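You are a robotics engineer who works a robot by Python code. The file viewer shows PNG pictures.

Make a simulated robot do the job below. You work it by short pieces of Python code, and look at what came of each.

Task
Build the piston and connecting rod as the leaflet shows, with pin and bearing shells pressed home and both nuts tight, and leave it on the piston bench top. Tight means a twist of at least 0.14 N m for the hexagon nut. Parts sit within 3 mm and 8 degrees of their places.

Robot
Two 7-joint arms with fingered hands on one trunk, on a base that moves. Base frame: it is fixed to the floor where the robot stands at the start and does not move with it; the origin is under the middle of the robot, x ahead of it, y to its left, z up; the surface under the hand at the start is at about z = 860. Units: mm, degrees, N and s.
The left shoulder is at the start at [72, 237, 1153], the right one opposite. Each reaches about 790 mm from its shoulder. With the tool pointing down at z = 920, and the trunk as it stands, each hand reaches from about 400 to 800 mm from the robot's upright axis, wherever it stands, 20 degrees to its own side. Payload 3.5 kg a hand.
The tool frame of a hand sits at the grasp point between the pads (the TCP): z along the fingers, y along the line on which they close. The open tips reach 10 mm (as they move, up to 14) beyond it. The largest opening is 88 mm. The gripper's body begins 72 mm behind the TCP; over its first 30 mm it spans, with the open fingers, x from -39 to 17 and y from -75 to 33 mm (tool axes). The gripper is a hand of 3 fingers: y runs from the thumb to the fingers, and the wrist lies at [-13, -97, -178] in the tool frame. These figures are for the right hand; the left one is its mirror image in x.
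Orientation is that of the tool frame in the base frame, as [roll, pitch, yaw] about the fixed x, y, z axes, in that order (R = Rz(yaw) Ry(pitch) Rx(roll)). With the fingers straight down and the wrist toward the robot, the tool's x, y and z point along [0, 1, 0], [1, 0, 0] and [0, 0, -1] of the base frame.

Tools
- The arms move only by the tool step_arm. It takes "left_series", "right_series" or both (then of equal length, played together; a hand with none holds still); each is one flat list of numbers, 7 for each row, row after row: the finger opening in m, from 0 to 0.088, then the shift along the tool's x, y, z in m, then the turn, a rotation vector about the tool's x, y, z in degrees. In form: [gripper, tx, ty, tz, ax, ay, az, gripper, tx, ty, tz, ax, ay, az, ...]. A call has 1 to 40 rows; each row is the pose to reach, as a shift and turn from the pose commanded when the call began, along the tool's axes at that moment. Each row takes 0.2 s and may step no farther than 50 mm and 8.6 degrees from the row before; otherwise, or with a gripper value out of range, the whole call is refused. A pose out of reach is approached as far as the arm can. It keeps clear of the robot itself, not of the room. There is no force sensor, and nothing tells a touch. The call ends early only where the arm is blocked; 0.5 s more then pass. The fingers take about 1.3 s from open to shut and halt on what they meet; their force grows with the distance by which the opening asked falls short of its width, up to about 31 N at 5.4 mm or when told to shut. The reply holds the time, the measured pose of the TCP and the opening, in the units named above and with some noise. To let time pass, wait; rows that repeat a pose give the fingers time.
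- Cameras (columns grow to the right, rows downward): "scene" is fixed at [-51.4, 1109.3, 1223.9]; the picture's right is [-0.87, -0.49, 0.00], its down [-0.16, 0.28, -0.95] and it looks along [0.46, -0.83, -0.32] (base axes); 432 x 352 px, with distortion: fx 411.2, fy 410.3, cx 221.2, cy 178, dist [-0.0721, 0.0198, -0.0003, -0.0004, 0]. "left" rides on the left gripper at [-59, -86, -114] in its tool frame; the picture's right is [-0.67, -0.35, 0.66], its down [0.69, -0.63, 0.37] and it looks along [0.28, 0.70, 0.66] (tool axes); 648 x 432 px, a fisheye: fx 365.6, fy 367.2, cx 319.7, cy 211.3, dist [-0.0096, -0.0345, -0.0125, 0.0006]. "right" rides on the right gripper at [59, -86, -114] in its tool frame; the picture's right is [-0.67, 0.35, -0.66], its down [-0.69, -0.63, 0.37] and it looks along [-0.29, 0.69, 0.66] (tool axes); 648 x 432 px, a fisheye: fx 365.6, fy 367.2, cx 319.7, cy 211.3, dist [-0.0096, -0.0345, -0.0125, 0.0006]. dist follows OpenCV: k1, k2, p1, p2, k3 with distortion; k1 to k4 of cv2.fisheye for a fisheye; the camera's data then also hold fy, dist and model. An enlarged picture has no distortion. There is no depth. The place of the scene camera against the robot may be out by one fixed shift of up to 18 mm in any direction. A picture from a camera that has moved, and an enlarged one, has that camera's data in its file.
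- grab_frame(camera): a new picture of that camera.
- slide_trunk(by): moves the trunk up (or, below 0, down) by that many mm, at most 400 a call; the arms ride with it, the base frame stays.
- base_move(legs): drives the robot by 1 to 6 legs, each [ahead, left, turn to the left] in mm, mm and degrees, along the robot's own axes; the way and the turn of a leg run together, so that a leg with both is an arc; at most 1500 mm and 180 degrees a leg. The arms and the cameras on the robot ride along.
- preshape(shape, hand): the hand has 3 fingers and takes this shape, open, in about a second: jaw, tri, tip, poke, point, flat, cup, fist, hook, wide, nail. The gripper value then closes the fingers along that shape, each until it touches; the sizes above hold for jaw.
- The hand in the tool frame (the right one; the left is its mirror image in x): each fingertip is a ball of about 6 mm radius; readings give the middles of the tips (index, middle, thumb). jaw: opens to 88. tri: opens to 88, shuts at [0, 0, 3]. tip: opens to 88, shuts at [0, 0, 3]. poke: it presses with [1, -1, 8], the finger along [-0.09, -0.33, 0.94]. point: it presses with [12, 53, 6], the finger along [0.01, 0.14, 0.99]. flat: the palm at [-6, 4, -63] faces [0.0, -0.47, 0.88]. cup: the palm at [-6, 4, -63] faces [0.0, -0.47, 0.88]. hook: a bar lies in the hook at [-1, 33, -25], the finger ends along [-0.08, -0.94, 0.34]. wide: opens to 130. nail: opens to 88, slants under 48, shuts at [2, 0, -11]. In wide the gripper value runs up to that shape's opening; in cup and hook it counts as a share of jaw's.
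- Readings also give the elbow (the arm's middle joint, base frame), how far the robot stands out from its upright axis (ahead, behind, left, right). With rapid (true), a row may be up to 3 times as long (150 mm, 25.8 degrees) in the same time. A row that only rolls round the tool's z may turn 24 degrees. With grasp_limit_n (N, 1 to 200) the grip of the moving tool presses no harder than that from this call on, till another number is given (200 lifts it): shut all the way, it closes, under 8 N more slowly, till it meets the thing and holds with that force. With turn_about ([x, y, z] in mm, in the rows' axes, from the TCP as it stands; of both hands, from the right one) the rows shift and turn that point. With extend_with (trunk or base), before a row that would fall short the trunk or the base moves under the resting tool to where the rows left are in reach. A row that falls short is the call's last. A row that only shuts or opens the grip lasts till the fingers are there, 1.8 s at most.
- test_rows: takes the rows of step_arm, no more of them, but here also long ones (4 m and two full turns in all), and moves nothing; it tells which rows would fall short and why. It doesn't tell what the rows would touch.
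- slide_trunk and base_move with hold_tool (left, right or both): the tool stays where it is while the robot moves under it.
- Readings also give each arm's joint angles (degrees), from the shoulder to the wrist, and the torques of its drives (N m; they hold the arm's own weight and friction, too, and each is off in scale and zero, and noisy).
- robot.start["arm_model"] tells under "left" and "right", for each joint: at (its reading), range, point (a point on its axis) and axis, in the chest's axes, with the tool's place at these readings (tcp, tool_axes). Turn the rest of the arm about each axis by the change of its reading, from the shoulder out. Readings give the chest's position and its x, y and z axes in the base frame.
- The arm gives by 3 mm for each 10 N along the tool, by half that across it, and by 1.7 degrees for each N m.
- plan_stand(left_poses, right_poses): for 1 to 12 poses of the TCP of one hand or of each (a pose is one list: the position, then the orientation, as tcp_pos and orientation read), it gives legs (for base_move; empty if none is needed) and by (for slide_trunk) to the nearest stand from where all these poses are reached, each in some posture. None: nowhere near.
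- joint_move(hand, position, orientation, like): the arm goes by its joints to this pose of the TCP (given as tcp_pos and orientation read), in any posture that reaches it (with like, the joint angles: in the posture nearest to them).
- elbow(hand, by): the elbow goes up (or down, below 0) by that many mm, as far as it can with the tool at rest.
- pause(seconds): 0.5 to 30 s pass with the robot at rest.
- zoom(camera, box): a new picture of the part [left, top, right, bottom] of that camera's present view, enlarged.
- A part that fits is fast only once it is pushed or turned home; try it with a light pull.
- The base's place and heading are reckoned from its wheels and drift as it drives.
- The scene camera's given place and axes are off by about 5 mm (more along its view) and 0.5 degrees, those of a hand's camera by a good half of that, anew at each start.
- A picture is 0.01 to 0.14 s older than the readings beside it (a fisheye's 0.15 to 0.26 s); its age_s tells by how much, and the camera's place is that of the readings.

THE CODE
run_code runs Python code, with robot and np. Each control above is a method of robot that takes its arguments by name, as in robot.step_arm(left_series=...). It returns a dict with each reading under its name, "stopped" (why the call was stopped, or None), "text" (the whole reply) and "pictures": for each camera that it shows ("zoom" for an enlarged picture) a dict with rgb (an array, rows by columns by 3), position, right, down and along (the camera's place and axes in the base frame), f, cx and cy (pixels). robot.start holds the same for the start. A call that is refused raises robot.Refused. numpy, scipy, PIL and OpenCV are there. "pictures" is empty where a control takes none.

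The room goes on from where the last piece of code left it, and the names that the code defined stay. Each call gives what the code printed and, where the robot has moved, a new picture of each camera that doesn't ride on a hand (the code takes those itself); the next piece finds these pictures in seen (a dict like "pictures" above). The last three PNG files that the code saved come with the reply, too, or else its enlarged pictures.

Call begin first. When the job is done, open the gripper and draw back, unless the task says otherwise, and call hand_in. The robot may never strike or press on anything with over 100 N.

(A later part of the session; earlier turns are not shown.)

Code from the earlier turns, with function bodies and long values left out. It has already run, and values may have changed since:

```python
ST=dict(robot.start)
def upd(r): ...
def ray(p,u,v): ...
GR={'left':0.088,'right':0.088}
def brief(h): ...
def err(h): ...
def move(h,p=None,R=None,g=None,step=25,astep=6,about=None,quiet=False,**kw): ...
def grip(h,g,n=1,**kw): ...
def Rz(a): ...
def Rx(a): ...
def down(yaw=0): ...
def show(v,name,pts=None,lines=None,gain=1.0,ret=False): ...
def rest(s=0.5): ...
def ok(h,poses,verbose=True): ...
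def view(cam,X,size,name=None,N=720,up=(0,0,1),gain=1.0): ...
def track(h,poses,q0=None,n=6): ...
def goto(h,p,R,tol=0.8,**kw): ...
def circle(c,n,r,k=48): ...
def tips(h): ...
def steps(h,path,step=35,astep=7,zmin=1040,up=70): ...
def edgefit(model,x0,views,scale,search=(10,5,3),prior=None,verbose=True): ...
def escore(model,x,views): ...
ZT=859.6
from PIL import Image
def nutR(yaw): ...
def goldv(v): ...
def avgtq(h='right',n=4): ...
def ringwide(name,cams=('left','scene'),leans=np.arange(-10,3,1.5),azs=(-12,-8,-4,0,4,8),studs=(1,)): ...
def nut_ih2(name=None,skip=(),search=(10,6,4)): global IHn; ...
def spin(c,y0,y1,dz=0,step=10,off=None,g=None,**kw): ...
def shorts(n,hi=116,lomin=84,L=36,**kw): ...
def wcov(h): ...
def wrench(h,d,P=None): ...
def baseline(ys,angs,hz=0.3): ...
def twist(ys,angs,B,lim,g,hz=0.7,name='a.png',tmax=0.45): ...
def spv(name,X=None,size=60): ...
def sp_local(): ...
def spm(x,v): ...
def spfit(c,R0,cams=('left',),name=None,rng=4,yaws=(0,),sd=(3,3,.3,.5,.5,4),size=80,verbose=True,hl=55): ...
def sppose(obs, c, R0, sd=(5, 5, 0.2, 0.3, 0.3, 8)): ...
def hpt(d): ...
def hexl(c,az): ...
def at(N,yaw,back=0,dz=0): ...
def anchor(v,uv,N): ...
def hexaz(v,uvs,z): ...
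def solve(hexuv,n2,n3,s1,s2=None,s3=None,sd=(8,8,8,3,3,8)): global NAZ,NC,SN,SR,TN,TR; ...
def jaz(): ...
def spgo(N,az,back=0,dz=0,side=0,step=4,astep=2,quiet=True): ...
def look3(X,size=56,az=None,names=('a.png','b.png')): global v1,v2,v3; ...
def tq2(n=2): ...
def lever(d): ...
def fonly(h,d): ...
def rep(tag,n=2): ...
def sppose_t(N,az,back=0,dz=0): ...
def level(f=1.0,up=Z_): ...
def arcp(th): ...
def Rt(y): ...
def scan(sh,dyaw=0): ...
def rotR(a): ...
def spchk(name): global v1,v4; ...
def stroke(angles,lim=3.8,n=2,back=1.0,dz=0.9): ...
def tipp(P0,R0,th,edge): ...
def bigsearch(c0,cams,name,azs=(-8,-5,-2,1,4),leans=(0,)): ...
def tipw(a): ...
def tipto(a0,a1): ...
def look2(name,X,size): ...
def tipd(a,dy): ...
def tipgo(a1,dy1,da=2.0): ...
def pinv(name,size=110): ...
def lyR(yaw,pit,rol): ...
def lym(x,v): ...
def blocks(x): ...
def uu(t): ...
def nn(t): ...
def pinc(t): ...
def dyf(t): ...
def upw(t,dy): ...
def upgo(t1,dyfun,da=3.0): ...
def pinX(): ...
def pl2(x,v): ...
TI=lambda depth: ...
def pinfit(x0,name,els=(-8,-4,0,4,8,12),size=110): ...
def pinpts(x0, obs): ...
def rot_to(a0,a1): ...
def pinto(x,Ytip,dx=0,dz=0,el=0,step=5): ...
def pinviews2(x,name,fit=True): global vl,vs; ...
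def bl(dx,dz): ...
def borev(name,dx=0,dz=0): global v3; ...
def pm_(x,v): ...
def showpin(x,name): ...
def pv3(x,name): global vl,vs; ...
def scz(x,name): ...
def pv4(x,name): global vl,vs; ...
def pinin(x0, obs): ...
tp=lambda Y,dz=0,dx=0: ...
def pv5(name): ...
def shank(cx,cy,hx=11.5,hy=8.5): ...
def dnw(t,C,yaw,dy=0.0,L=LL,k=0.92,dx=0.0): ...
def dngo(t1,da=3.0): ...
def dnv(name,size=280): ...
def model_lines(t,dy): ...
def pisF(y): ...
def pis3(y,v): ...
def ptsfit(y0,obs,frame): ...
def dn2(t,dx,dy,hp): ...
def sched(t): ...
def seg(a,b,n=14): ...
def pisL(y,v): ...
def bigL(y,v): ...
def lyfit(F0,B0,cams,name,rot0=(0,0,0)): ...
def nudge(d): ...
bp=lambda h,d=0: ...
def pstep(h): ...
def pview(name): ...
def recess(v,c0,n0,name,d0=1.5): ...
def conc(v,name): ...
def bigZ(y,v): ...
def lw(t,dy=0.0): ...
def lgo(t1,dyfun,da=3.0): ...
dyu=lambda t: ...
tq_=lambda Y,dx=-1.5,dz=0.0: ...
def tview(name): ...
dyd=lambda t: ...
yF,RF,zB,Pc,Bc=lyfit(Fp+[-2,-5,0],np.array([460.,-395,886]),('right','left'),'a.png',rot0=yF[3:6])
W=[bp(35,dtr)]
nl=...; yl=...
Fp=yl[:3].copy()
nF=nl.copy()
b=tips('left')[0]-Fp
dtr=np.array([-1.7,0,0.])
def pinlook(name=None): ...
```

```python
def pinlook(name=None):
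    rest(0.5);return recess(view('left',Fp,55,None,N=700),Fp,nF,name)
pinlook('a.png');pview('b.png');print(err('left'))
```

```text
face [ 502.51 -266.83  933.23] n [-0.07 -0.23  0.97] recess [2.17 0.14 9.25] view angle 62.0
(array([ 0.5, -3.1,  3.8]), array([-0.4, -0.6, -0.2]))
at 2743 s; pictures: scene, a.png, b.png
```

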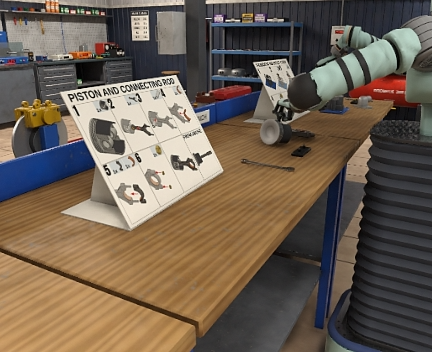

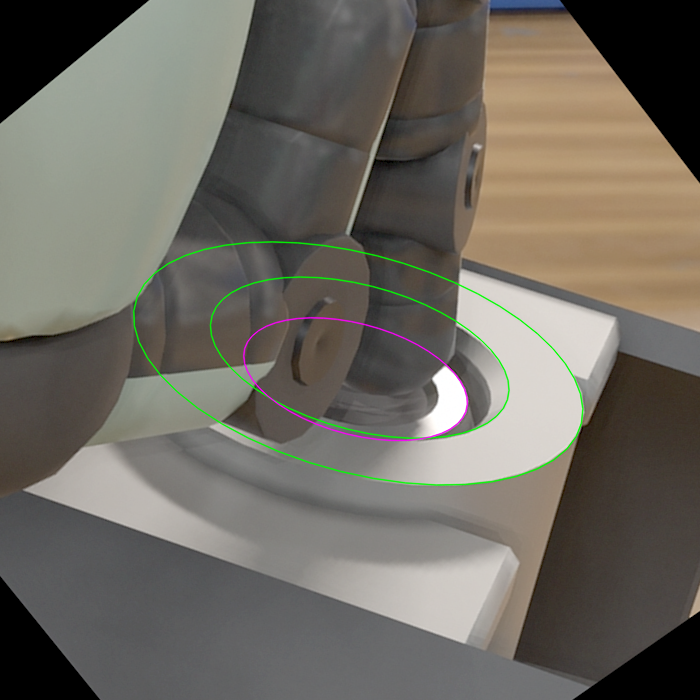

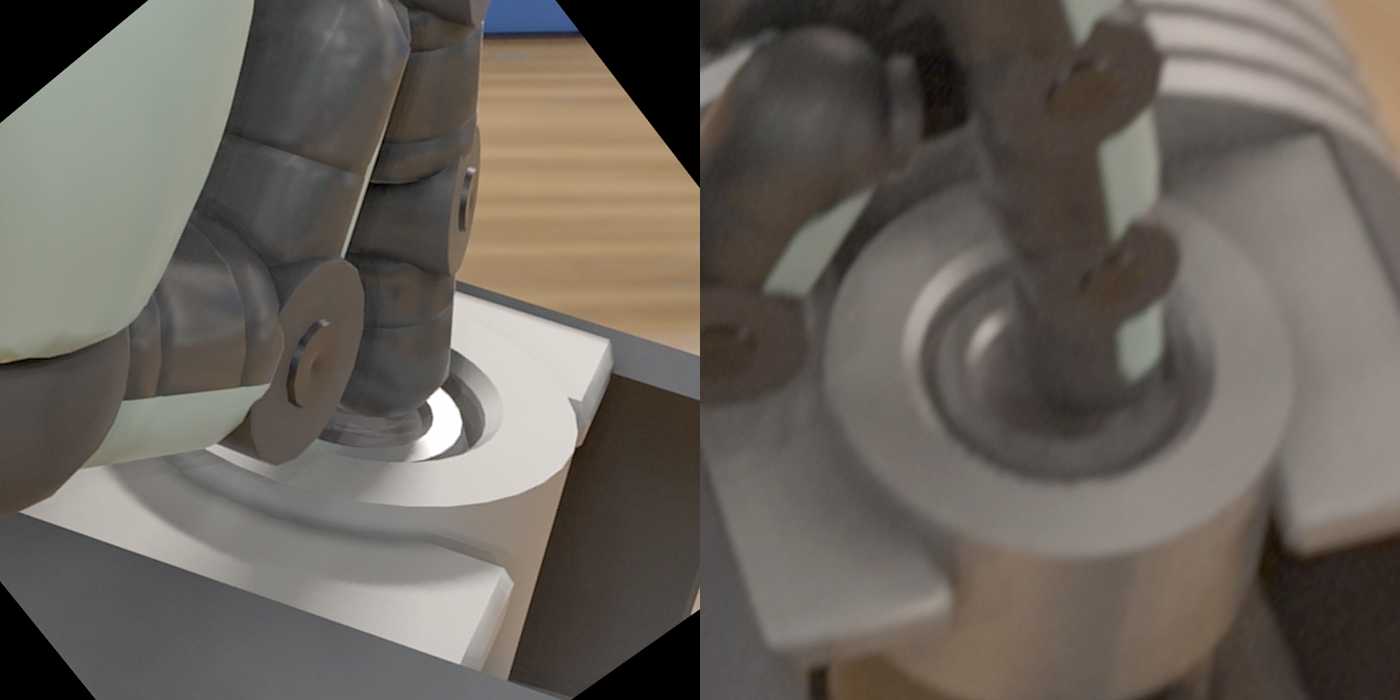

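```python
move('left',*bp(8,dtr),step=2,quiet=True);move('left',*bp(35,dtr),step=8,quiet=True);rest(0.5)
yl,nl,zl=pinlook('a.png')
```

```text
face [ 497.27 -264.63  934.89] n [-0.08 -0.18  0.98] recess [ 2.02 -0.03  9.54] view angle 51.0
at 2746 s; pictures: scene, a.png
```

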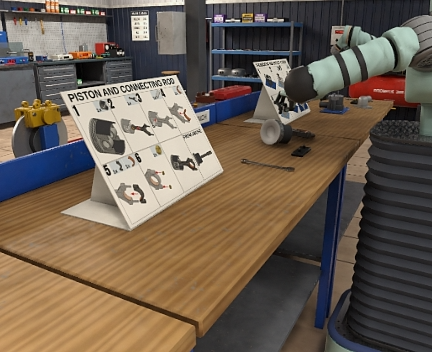

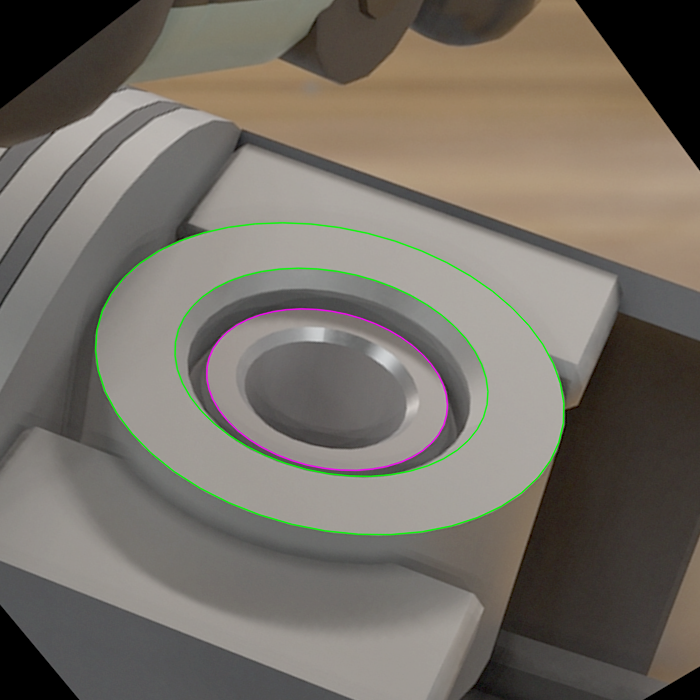

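```python
Fp=yl[:3].copy();nF=nl.copy();dtr=np.array([-3.3,1.0,0.])
move('left',*bp(12,dtr),step=6,quiet=True);move('left',*bp(8,dtr),step=2,quiet=True)
tql,_=avgtq('left',2)
b=tips('left')[0]-Fp;lat=b-nF*(b@nF);print(b@nF,lat)
dtr=dtr-lat*0.8+np.array([0,0.5,0]);print(dtr)
for h in (6,3,1,-2,-5):
    f=pstep(h);b=tips('left')[0]-Fp;print('   true lat',b-nF*(b@nF))
pview('b.png')
```

```text
9.01045031364475 [-1.47 -1.74 -0.45]
[-2.13  2.89  0.36]
6 F [-0.24  0.03  0.22] |along| -0.2 ball h 8.58 lat [ 2.02 -1.91 -0.19] [-2.4, -0.8, 1.2]
   true lat [-0.1   0.98  0.17]
3 F [ 0.08 -0.27 -0.05] |along| 0.0 ball h 4.77 lat [ 1.41 -2.51 -0.35] [-2.4, -0.8, 1.2]
   true lat [-0.72  0.38  0.01]
1 F [ 0.31  0.45 -1.03] |along| 1.1 ball h 4.4 lat [ 6.25 -3.11 -0.05] [-0.8, 3.1, 2.8]
   true lat [ 4.12 -0.21  0.31]
-2 F [-1.2   1.95 -9.55] |along| 9.6 ball h 5.01 lat [ 4.02 -3.37 -0.29] [-2.1, 1.1, 2.0]
   true lat [ 1.89 -0.47  0.07]
-5 F [ -2.59   2.78 -16.03] |along| 16.0 ball h 4.0 lat [ 1.2  -3.51 -0.55] [-2.7, -0.8, 1.6]
   true lat [-0.92 -0.62 -0.19]
at 2756 s; pictures: scene, b.png
```

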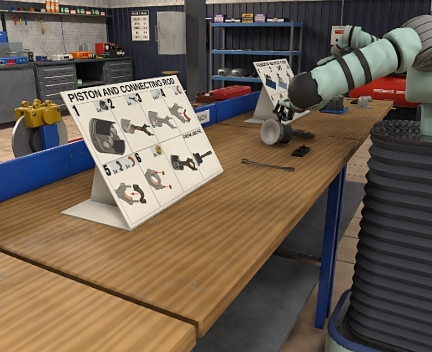

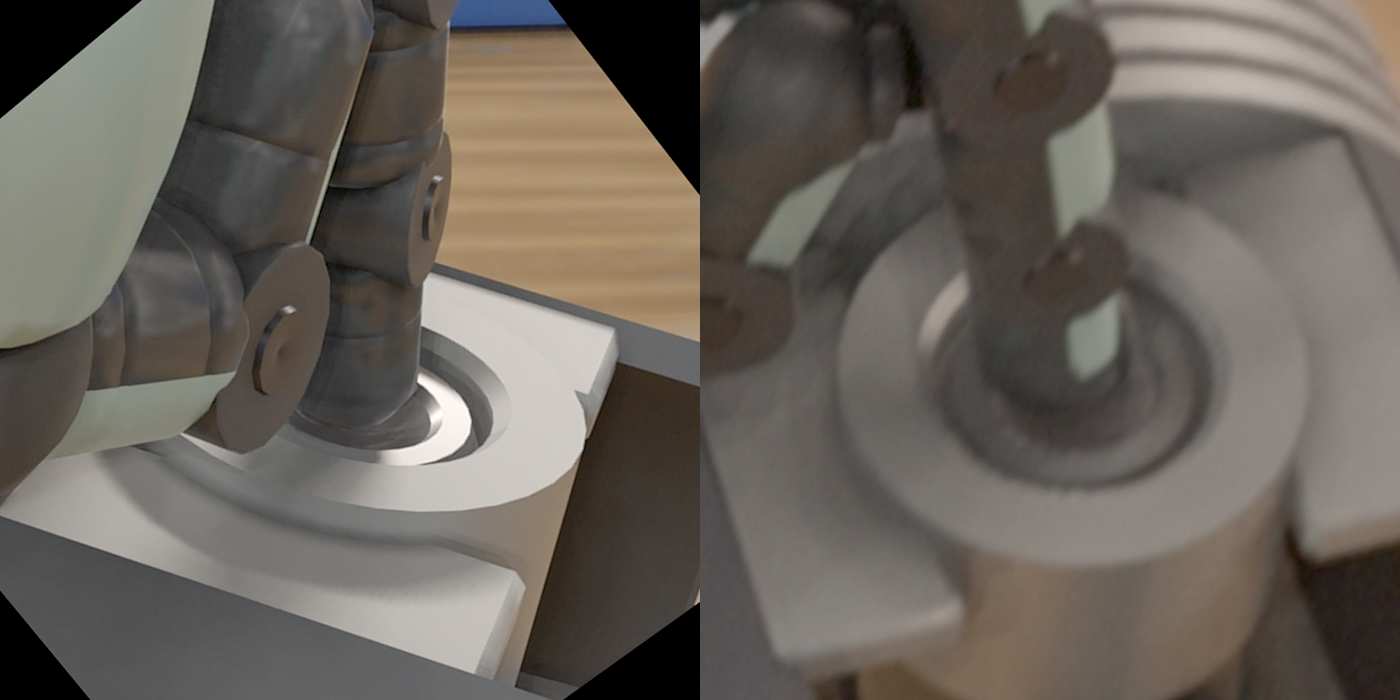

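```python
for h in (-9,-13,-16):
    f=pstep(h);b=tips('left')[0]-Fp;lt=b-nF*(b@nF);print('   true lat',lt)
    if f>36 or np.linalg.norm(lt)>5.5: break
pview('b.png')
move('left',*bp(0,dtr),step=2,quiet=True);move('left',*bp(8,dtr),step=1.5,quiet=True);move('left',*bp(35,dtr),step=8,quiet=True);rest(1.0)
yl,nl,zl=pinlook('a.png')
```

```text
-9 F [ -3.37   7.68 -23.11] |along| 23.8 ball h 2.85 lat [ 0.81 -3.01 -0.49] [-1.9, -0.1, 2.3]
   true lat [-1.31 -0.11 -0.13]
-13 F [ -3.7    8.41 -28.15] |along| 28.8 ball h 2.67 lat [ 0.51 -3.03 -0.52] [-1.9, -0.1, 2.3]
   true lat [-1.62 -0.14 -0.16]
-16 F [ -2.98   8.81 -33.48] |along| 34.2 ball h 2.35 lat [ 1.06 -2.65 -0.41] [-1.6, -0.3, 2.3]
   true lat [-1.07  0.24 -0.05]
face [ 496.49 -263.33  934.4 ] n [-0.09 -0.18  0.98] recess [ 2.02 -0.    9.54] view angle 51.3
at 2766 s; pictures: scene, b.png, a.png
```

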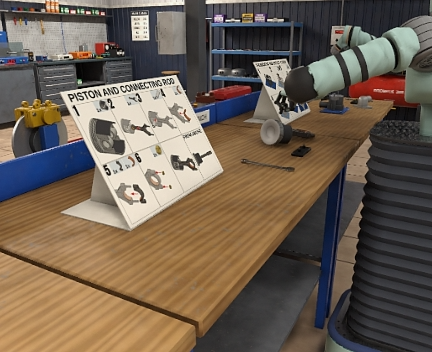

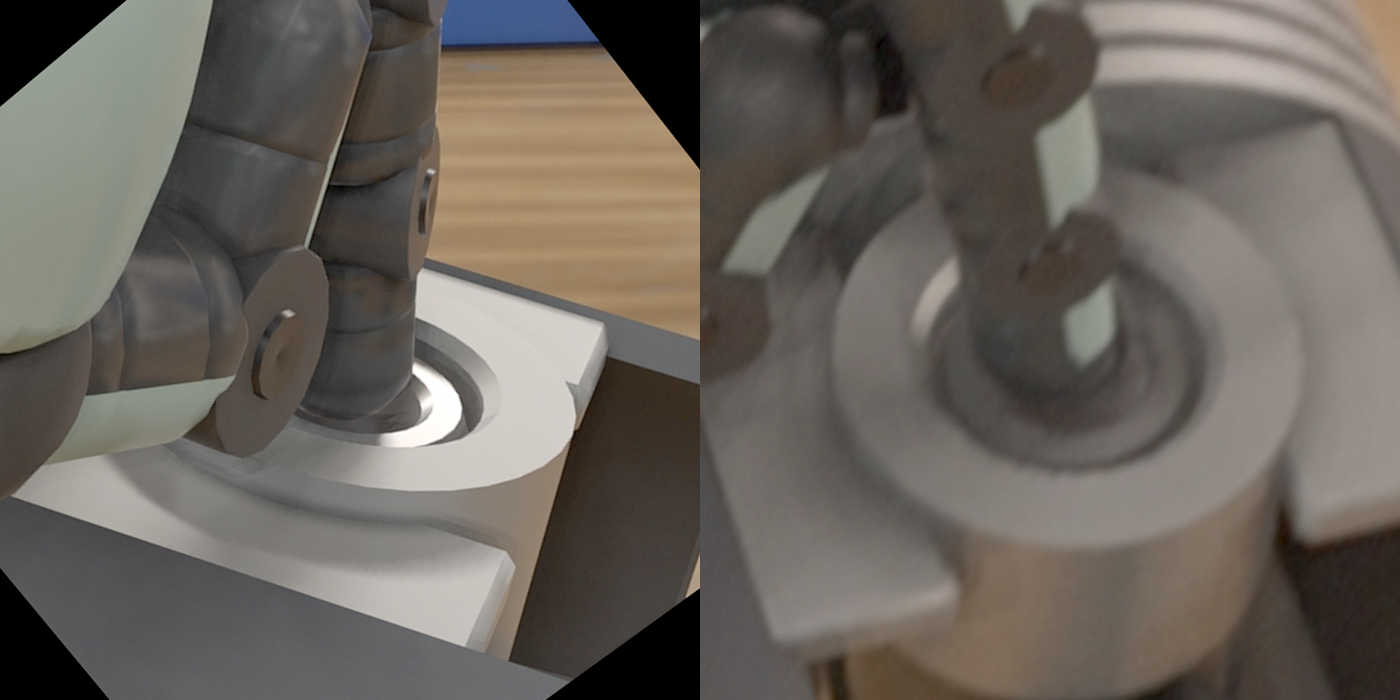

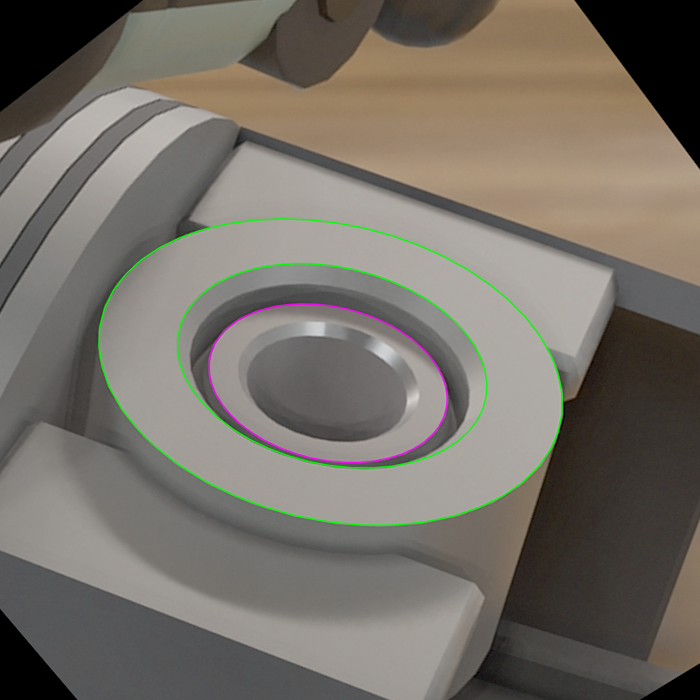

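```python
Fp=yl[:3].copy();nF=nl.copy()
W=[bp(75,dtr)]
if ok('left',W): steps('left',W,step=15,astep=6,zmin=0)
rest(1.0)
yF,RF,zB,Pc,Bc=lyfit(Fp,zB[:3],('right','left'),'a.png',rot0=yF[3:6])
v=view('right',zB[:3],130,'b.png',N=900,gain=1.6)
```

```text
left: [490.1, -273.2, 1011.3] [151.7, 0.0, 65.0] open 0.2 q [65.3, 43.2, -71.3, 120.4, 29.3, -77.5, 100.4] (array([ 0.9, -1.2,  0.6]), array([-0.1, -0.3, -0. ])) [302.9, 94.0, 1134.5]
F [ 496.93 -264.16  935.32] n [-0.08 -0.19  0.98] head -18.42 [ -2.66 -17.35] B [ 453.1  -399.48  886.37] nb [-0.09 -0.14  0.99] len 149.8 phi 0.25 tilt 2.5
at 2768 s; pictures: scene, a.png, b.png
```

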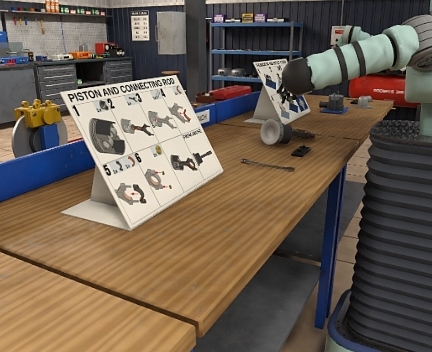

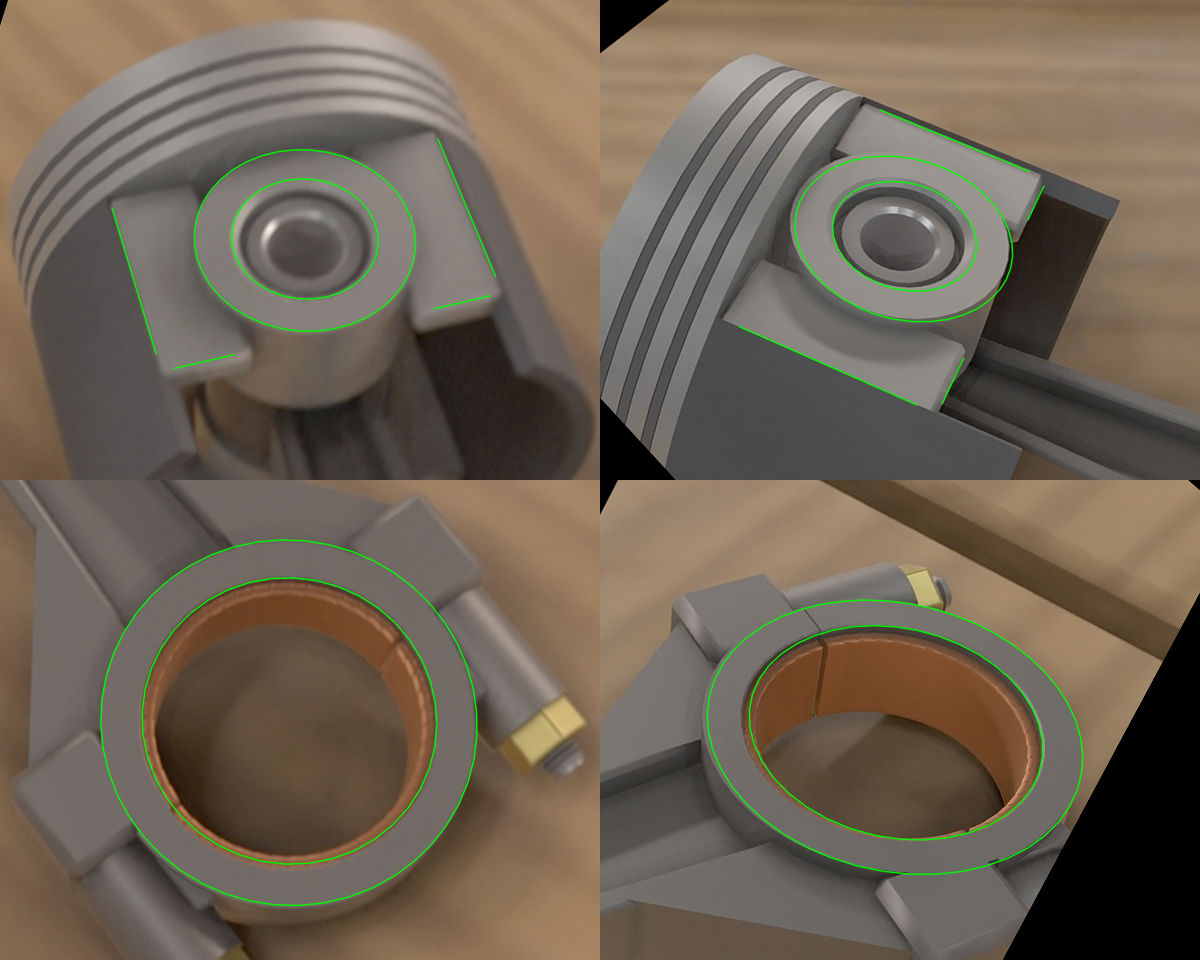

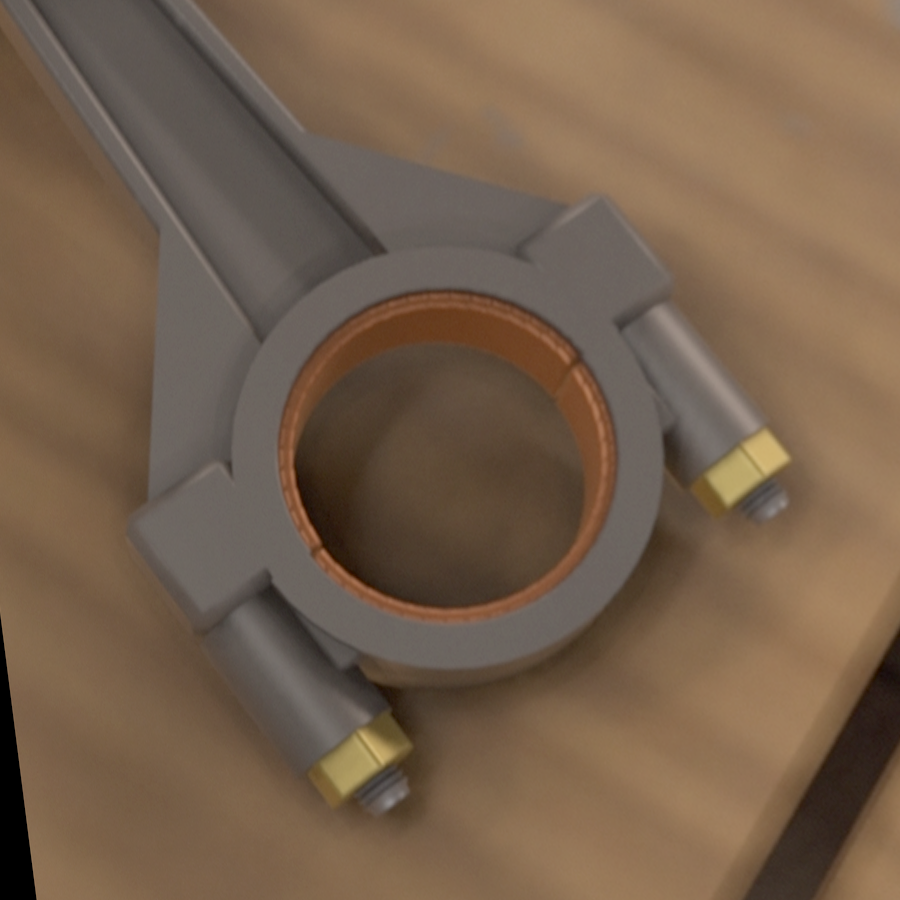

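```python
nb=np.r_[zB[3:5],1];nb/=np.linalg.norm(nb);ub=(Bc-Pc);ub-=nb*(ub@nb);ub/=np.linalg.norm(ub);sb=np.cross(nb,ub)
def onpl(v,u,w,P,n):
    r=ray(v,u,w);r=r[1] if isinstance(r,tuple) else r
    o=v['position'];return o+r*((P-o)@n)/(r@n)
for uv in [(130,528),(202,627),(603,197),(672,280),(222,462),(520,250),(305,133),(565,205),(160,232),(148,497)]:
    d=onpl(v,*uv,zB[:3],nb)-zB[:3];print(uv,'lat',round(d@sb,1),'sta',round(d@ub,1))
hd=np.degrees(np.arctan2(ub[0],-ub[1]));print(hd,sb,ub)
for lam in (-25,-15,0,20,35):
    print('L',lam);track('left',[(Pc+[15,0,3],down(hd)@Rx(-lam))])
for lam in (-25,-15,0,20):
    print('R',lam);track('right',[(Bc+[20,0,55],down(hd)@Rx(-lam))])
```

```text
(130, 528) lat -43.4 sta -17.9
(202, 627) lat -43.6 sta -0.4
(603, 197) lat 42.3 sta -17.2
(672, 280) lat 42.4 sta -0.9
(222, 462) lat -27.4 sta -18.0
(520, 250) lat 27.0 sta -18.0
(305, 133) lat 12.3 sta -51.5
(565, 205) lat 36.8 sta -19.6
(160, 232) lat -14.2 sta -51.5
(148, 497) lat -38.8 sta -20.1
-18.017788478138282 [ 0.95 -0.32  0.04] [-0.31 -0.94 -0.16]
L -25
   left [ 515. -257.  903.] [ 75.  24. -71.  70.  93. -89.  69.] 0.001 elbow [ 339.  -12. 1145.] wrist [ 507. -241. 1105.]
L -15
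   left [ 515. -257.  903.] [ 72.  29. -71.  82.  80. -83.  75.] 0.0 elbow [ 332.   17. 1137.] wrist [ 474. -231. 1100.]
L 0
   left [ 515. -257.  903.] [ 64.  32. -69.  94.  57. -79.  84.] 0.0 elbow [ 312.   47. 1108.] wrist [ 427. -215. 1081.]
L 20
   left [ 515. -257.  903.] [ 50.  33. -64. 103.  24. -73.  88.] 0.0 elbow [ 268.   68. 1049.] wrist [ 374. -198. 1037.]
L 35
   left [ 515. -257.  903.] [ 40.  31. -62. 104.  -5. -64.  93.] 0.0 elbow [ 229.   73. 1010.] wrist [ 346. -189.  993.]
R -25
   right [ 474. -398.  931.] [ 76.  47. -77.  97.  98. -94. 114.] 0.0 elbow [ 317. -651. 1188.] wrist [ 458. -406. 1133.]
R -15
   right [ 474. -398.  931.] [ 73.  47. -75. 104.  86. -99. 124.] 0.0 elbow [ 313. -655. 1175.] wrist [ 425. -395. 1128.]
R 0
   right [ 474. -398.  931.] [  61.   43.  -67.  112.   70. -115.  133.] 0.0 elbow [ 295. -655. 1119.] wrist [ 378. -380. 1109.]
R 20
   right [ 474. -398.  931.] [  30.   22.  -43.  116.   21. -119.  106.] 0.001 elbow [ 191. -598.  969.] wrist [ 326. -363. 1065.]
at 2768 s; pictures: none, as the robot has not moved
```

```python
HD0=-18.3;P0=Pc.copy();u0=Rz(HD0)@np.array([0,-1,0.]);s0=Rz(HD0)@np.array([1,0,0.])
LAM0=-44.0
def asm(th,lift=2.0,dh=0.0):
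    t=np.radians(th)
    d=-(43*(1-np.cos(t))+10.5*np.sin(t));hb=max(43*np.sin(t)+10.5*np.cos(t),16.4+0.2*th if th<20 else 0)
    hp=np.interp(th,[0,12,90],[P0[2]-ZT,45.2+lift,45.2+lift])
    hd=HD0+np.degrees(np.arctan2(d,148))+dh
    inc=np.degrees(np.arcsin((hp-hb)/150))+np.interp(th,[0,12,90],[2.4,0,0])
    inc=inc*np.interp(th,[0,75,90],[1,1,0])
    return np.r_[P0[:2],ZT+hp],hd,inc
def rw(th,back=0.0,lift=2.0,dh=0.0,dy=0.0):
    P,hd,inc=asm(th,lift,dh);A=Rz(hd)@Rx(inc)
    u=A@np.array([0,-1,0.]);R=A@down(0)@Rx(-(th+LAM0))
    return P-u*29-R[:,2]*(9.4+back)-R[:,0]*2+R[:,1]*dy,R
print(asm(0),Rz(asm(0)[1])@Rx(asm(0)[2])@np.array([0,-1,0.]),-RF[:,1])
print(rw(0)[1][:,2],rw(90)[1][:,2])
q=track('left',[rw(0,110),rw(0,40),rw(0)]+[rw(t) for t in(15,30,45,60,75,90)]+[rw(90,70)])
```

```text
(array([ 499.76, -257.38,  899.87]), np.float64(-18.3), np.float64(11.55689798029886)) [-0.31 -0.93 -0.2 ] [-0.31 -0.93 -0.2 ]
[-0.61  0.35 -0.7 ] [ 0.57 -0.44 -0.69]
   left [ 581. -275.  989.] [  88.    3.  -47.   27.   88. -123.   60.] 0.235 elbow [ 336. -136. 1195.] wrist [ 580. -288. 1196.]
   left [ 538. -250.  940.] [  84.   -3.  -38.   17.   78. -117.   53.] 0.17 elbow [ 324. -158. 1174.] wrist [ 577. -289. 1136.]
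   left [ 514. -236.  912.] [  75.    5.  -51.   39.   92. -123.   67.] 0.0 elbow [ 329. -105. 1131.] wrist [ 557. -278. 1106.]
   left [ 513. -235.  920.] [  76.   22.  -69.   69.   95. -104.   73.] 0.0 elbow [ 341.  -24. 1149.] wrist [ 506. -257. 1121.]
   left [ 512. -234.  919.] [ 71.  32. -70.  87.  79. -89.  74.] 0.0 elbow [ 330.   31. 1142.] wrist [ 461. -223. 1115.]
   left [ 511. -234.  918.] [ 63.  38. -68. 100.  58. -76.  74.] 0.0 elbow [ 306.   74. 1118.] wrist [ 422. -188. 1094.]
   left [ 511. -233.  917.] [ 51.  41. -62. 106.  36. -62.  69.] 0.0 elbow [ 267.  103. 1075.] wrist [ 392. -155. 1061.]
   left [ 511. -232.  915.] [ 39.  41. -55. 107.  12. -42.  65.] 0.0 elbow [ 221.  118. 1034.] wrist [ 372. -126. 1018.]
   left [ 511. -232.  913.] [ 26.  35. -45. 101. -15. -16.  63.] 0.001 elbow [169. 107. 987.] wrist [ 366. -101.  967.]
   left [ 472. -201.  962.] [ 23.  46. -44. 118.  -7. -25.  66.] 0.0 elbow [ 150.  157. 1016.] wrist [ 326.  -70. 1016.]
at 2768 s; pictures: none, as the robot has not moved
```

```python
LAM0=-43.0
def aw(lam,up=0.0,dy=0.0):
    P,hd,inc=asm(0);A=Rz(hd)@Rx(inc);u=A@np.array([0,-1,0.]);R=A@down(0)@Rx(-lam)
    return P-u*29-R[:,2]*(9.4+up)-R[:,0]*2+R[:,1]*dy,R
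W=[aw(0,100)]
if ok('left',W): steps('left',W,step=20,astep=6,zmin=0)
upd(robot.preshape(shape='wide',hand='left'));GR['left']=0.130
grip('left',108,2)
print(ok('left',[aw(0,40),aw(0)]+[aw(l) for l in(-15,-30,LAM0)]+[rw(t) for t in(6,12,30,45,60,75,90)]+[rw(90,60)]))
print(ST['left_fingertips'])
```

```text
left: [503.5, -255.6, 1012.2] [179.8, -11.5, 71.8] open 0.2 q [82.2, 36.2, -72.5, 104.6, 76.2, -99.8, 95.7] (array([ 2.3, -2.5, -0.3]), array([-0.1, -0.2,  0.1])) [339.7, 36.3, 1196.3]
left: [501.7, -255.2, 1012.1] [179.9, -11.5, 71.8] open 108.7 q [82.3, 36.2, -72.5, 104.7, 76.5, -100.0, 95.8] err (array([ 0.5, -2.1, -0.4]), array([-0.1, -0.1,  0.1]))
True
[[-5.1, 60.5, -4.3], [9.2, 59.4, -3.2], [0.2, -60.4, -3.6]]
at 2772 s; pictures: scene
```

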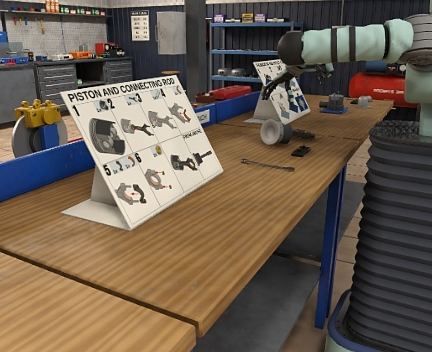

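```python
steps('left',[aw(0,45)],step=15,astep=6,zmin=0);goto('left',*aw(0,18));rest(0.6)
def pmod(F,R):
    C=F-R[:,2]*36.2
    return [circle(C+R[:,1]*a,R[:,1],45,60) for a in(40,18)]
G0=P0+RF[:,1]*29
vs=[view(c,G0+[0,0,15],190,None,N=700) for c in('right','left')]
Image.fromarray(np.hstack([show(v,None,gain=1.5,ret=True,lines=[(L,0) for L in pmod(yF[:3],RF)],pts=tips('left')) for v in vs])).save('a.png')
print((tips('left')-G0)@RF)
```

```text
left: [505.6, -244.0, 958.5] [179.9, -11.5, 71.7] open 108.1 q [76.1, 35.5, -75.1, 102.7, 67.3, -94.4, 93.6] (array([ 1. , -1.4, -0.1]), array([-0.1, -0.1, -0. ])) [333.6, 42.1, 1167.1]
left: [506.5, -238.9, 931.3] [179.8, -11.5, 71.8] open 108.1 q [73.1, 35.1, -76.3, 101.3, 62.9, -91.4, 92.5] err (array([ 0.2, -1.4, -0.8]), array([-0.1, -0.2,  0.1])) elbow [328.0, 44.4, 1150.0]
[[ 61.59  -8.42  30.46]
 [ 60.46   5.88  29.33]
 [-59.32  -3.2   31.23]]
at 2775 s; pictures: scene, a.png
```

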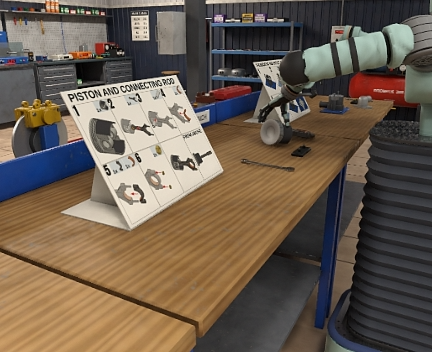

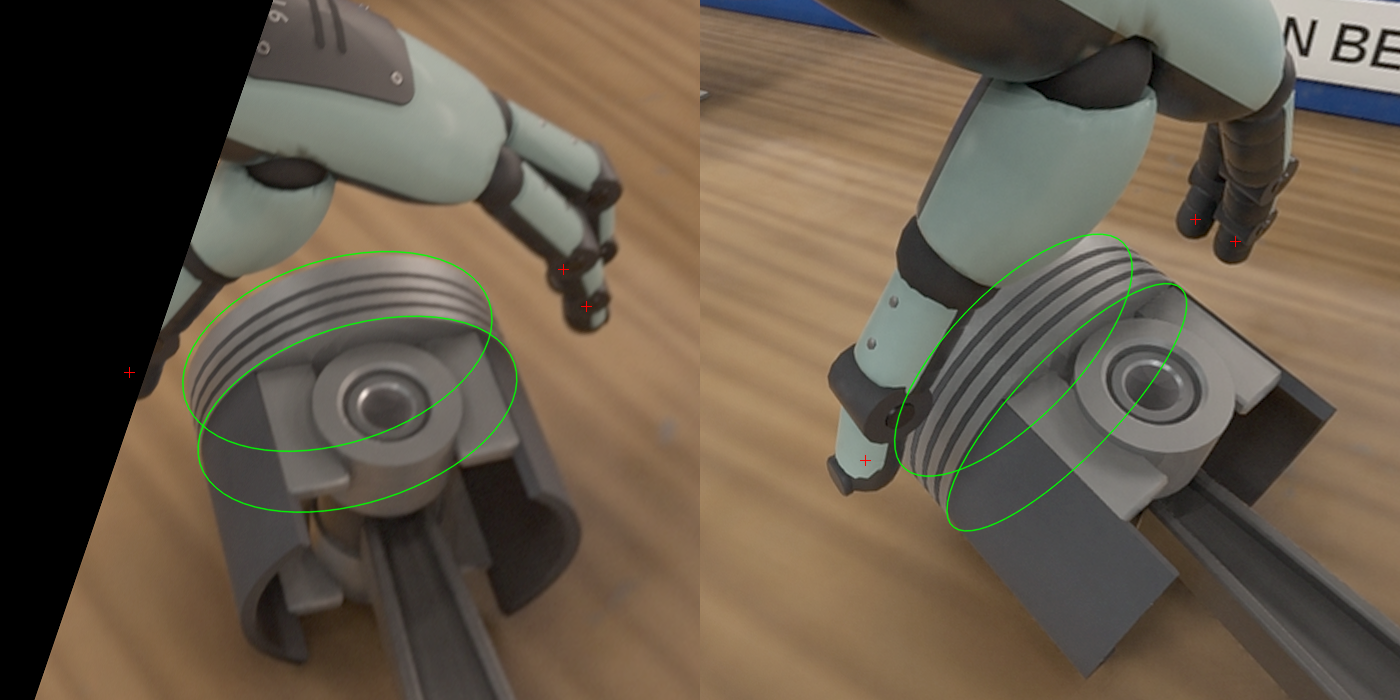

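```python
OFF=7.5
def aw(lam,up=0.0,dy=0.0):
    P,hd,inc=asm(0);A=Rz(hd)@Rx(inc);u=A@np.array([0,-1,0.]);R=A@down(0)@Rx(-lam)
    return P-u*30-R[:,2]*(OFF+up)-R[:,0]*2+R[:,1]*dy,R
def rw(th,back=0.0,lift=2.0,dh=0.0,dy=0.0):
    P,hd,inc=asm(th,lift,dh);A=Rz(hd)@Rx(inc)
    u=A@np.array([0,-1,0.]);R=A@down(0)@Rx(-(th+LAM0))
    return P-u*30-R[:,2]*(OFF+back)-R[:,0]*2+R[:,1]*dy,R
def tipinfo():
    T=tips('left');D=(T-G0)@RF;print('  tips r',np.round(np.hypot(D[:,0],D[:,2]),1),'ax',np.round(D[:,1],1),'height',np.round(T[:,2]-ZT,1))
move('left',*aw(0),step=6,quiet=True);grip('left',102,2,quiet=True);tipinfo()
for l in(-15,-28,-36):
    W=[aw(l)]
    if not ok('left',W): break
    r=move('left',*W[0],step=6,astep=3,quiet=True);rest(0.5);print(l,r['stopped'],brief('left'),err('left'));tipinfo()
vs=[view(c,G0+[0,0,0],190,None,N=700) for c in('right','left')]
Image.fromarray(np.hstack([show(v,None,gain=1.5,ret=True,lines=[(L,0) for L in pmod(yF[:3],RF)],pts=tips('left')) for v in vs])).save('a.png')
```

```text
tips r [57.4 57.2 57.3] ax [-5.6  8.1 -0.3] height [53.3 54.8 53.6]
-15 None left: [511.3, -235.1, 911.2] [-165.2, -11.6, 71.6] open 101.9 q [75.6, 29.8, -75.7, 87.0, 79.8, -94.0, 83.6] (array([ 1.5, -1.8, -1.4]), array([-0. , -0.2, -0.1]))
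  tips r [58.7 59.7 56.1] ax [-7.6  6.3 -2.8] height [38.6 38.7 68.8]
-28 None left: [511.3, -234.0, 912.0] [-152.2, -11.5, 71.7] open 101.9 q [78.7, 23.6, -75.0, 71.9, 95.4, -100.9, 77.1] (array([-0. , -0.3,  0. ]), array([-0.1, -0.2, -0. ]))
  tips r [56.6 57.6 58.4] ax [-6.4  7.5 -1.6] height [27.7 27.7 81.3]
-36 None left: [512.1, -235.9, 910.2] [-144.2, -11.5, 71.6] open 101.9 q [80.2, 18.4, -74.5, 59.6, 103.6, -106.0, 72.6] (array([-0.1, -2. , -1.2]), array([-0.1, -0.2, -0.1]))
  tips r [57.4 58.4 57.4] ax [-8.4  5.5 -3.4] height [19.3 19.3 85.9]
at 2783 s; pictures: scene, a.png
```

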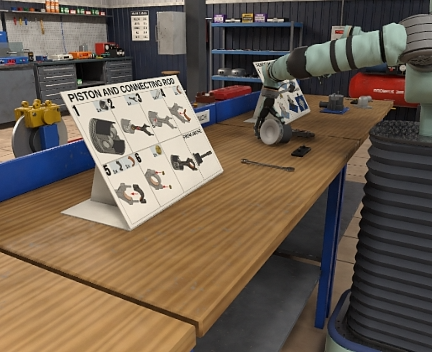

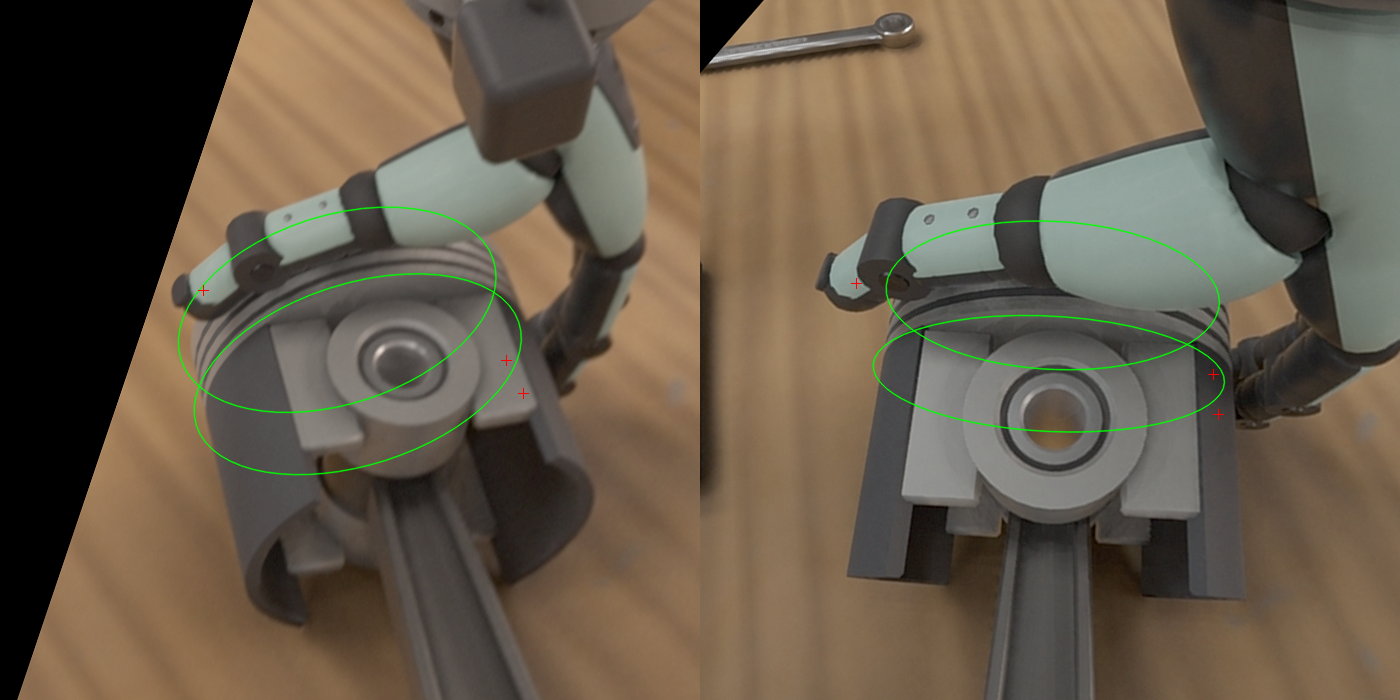

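```python
v=view('scene',G0+[0,0,20],220,'b.png',N=700,gain=1.5)
yF,RF,zB,Pc,Bc=lyfit(yF[:3]+[3,0,0],zB[:3],('right','left'),'a.png',rot0=yF[3:6])
```

```text
F [ 500.19 -266.7   935.36] n [-0.02 -0.22  0.97] head -18.04 [ -2.5  -16.78] B [ 454.26 -400.49  885.55] nb [-0.01 -0.17  0.98] len 149.6 phi 0.08 tilt 3.01
at 2783 s; pictures: b.png, a.png
```

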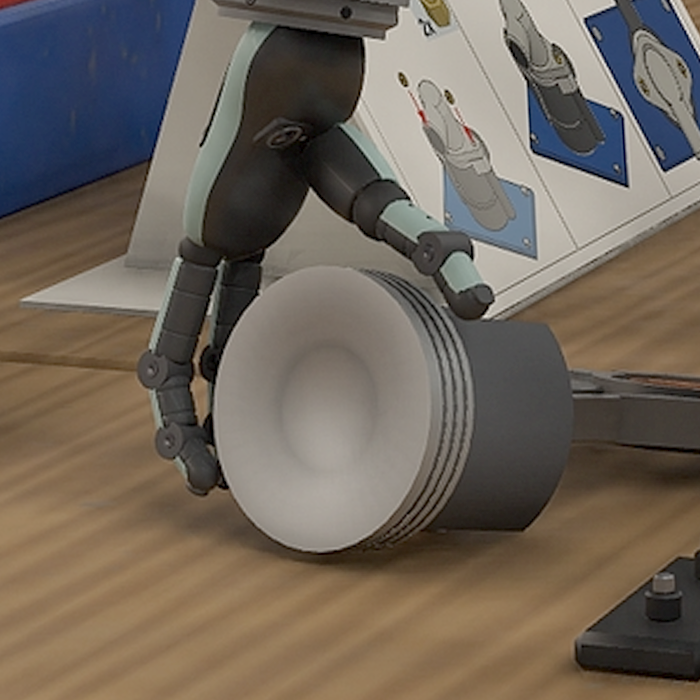

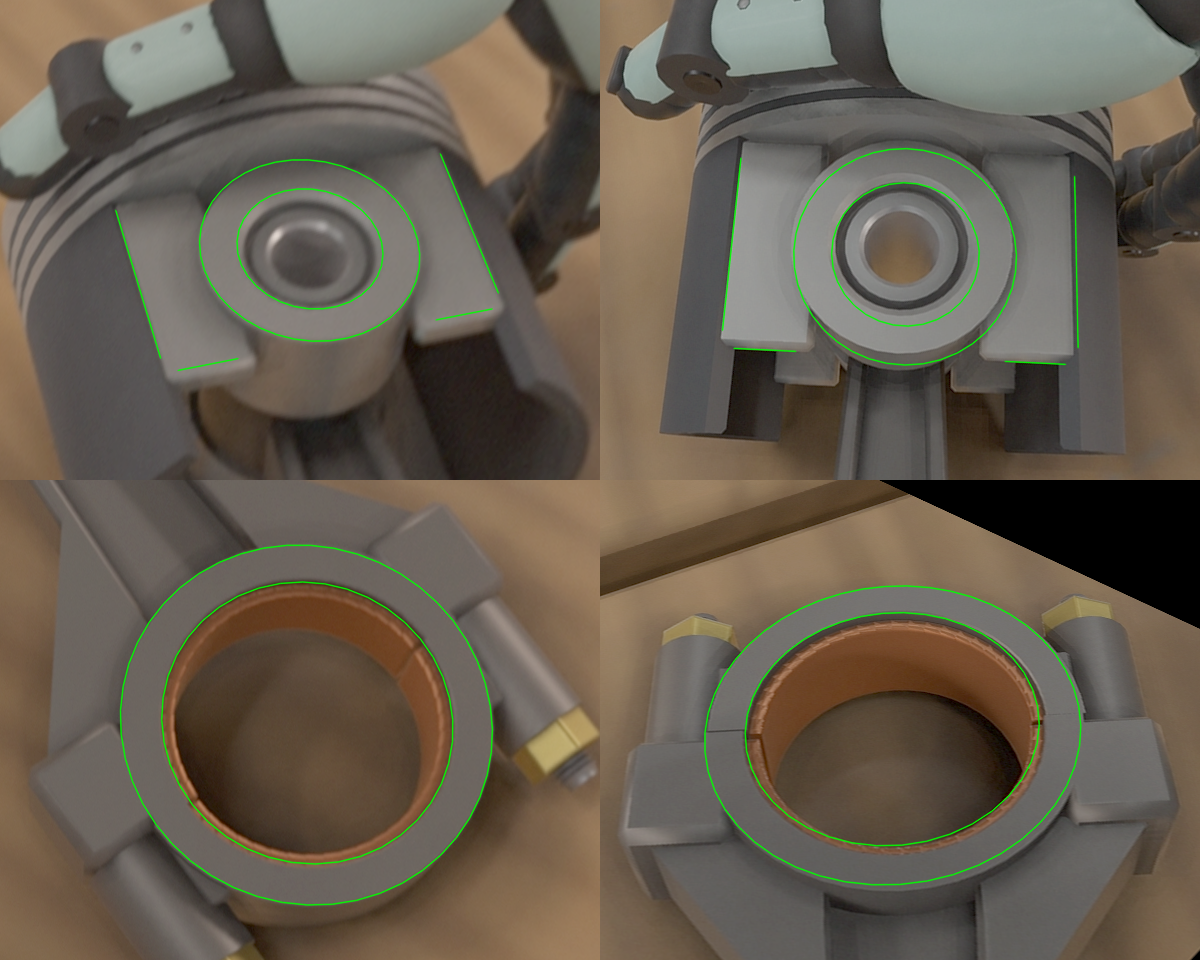

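```python
for k in range(7):
    rest(0.5+0.1*(k%3));v=view('left',yF[:3],60,None,N=500)
    def m1(y,v): return [circle(yF[:3]+s0*y[0]+u0*y[1],RF[:,2],18.4*y[2],48),circle(yF[:3]+s0*y[0]+u0*y[1],RF[:,2],12.2*y[2],48)]
    g=np.arange(-7,7.1,0.5);st=max([np.r_[i,j,1] for i in g for j in(-2,-1,0,1,2)],key=lambda y:escore(m1,y,[v]))
    y=edgefit(m1,st,[v],[2,2,0.02],search=(8,4),verbose=False);print(ST.get('time'),y)
```

```text
None [-0.67 -1.96  1.  ]
None [-0.67 -1.92  1.  ]
None [-0.67 -1.93  1.  ]
None [-0.67 -1.92  1.  ]
None [-0.68 -1.93  1.  ]
None [-0.67 -1.93  1.  ]
None [-0.68 -1.93  1.  ]
at 2787 s; pictures: scene, 4436_zoom.png, 4438_zoom.png, 4440_zoom.png
```

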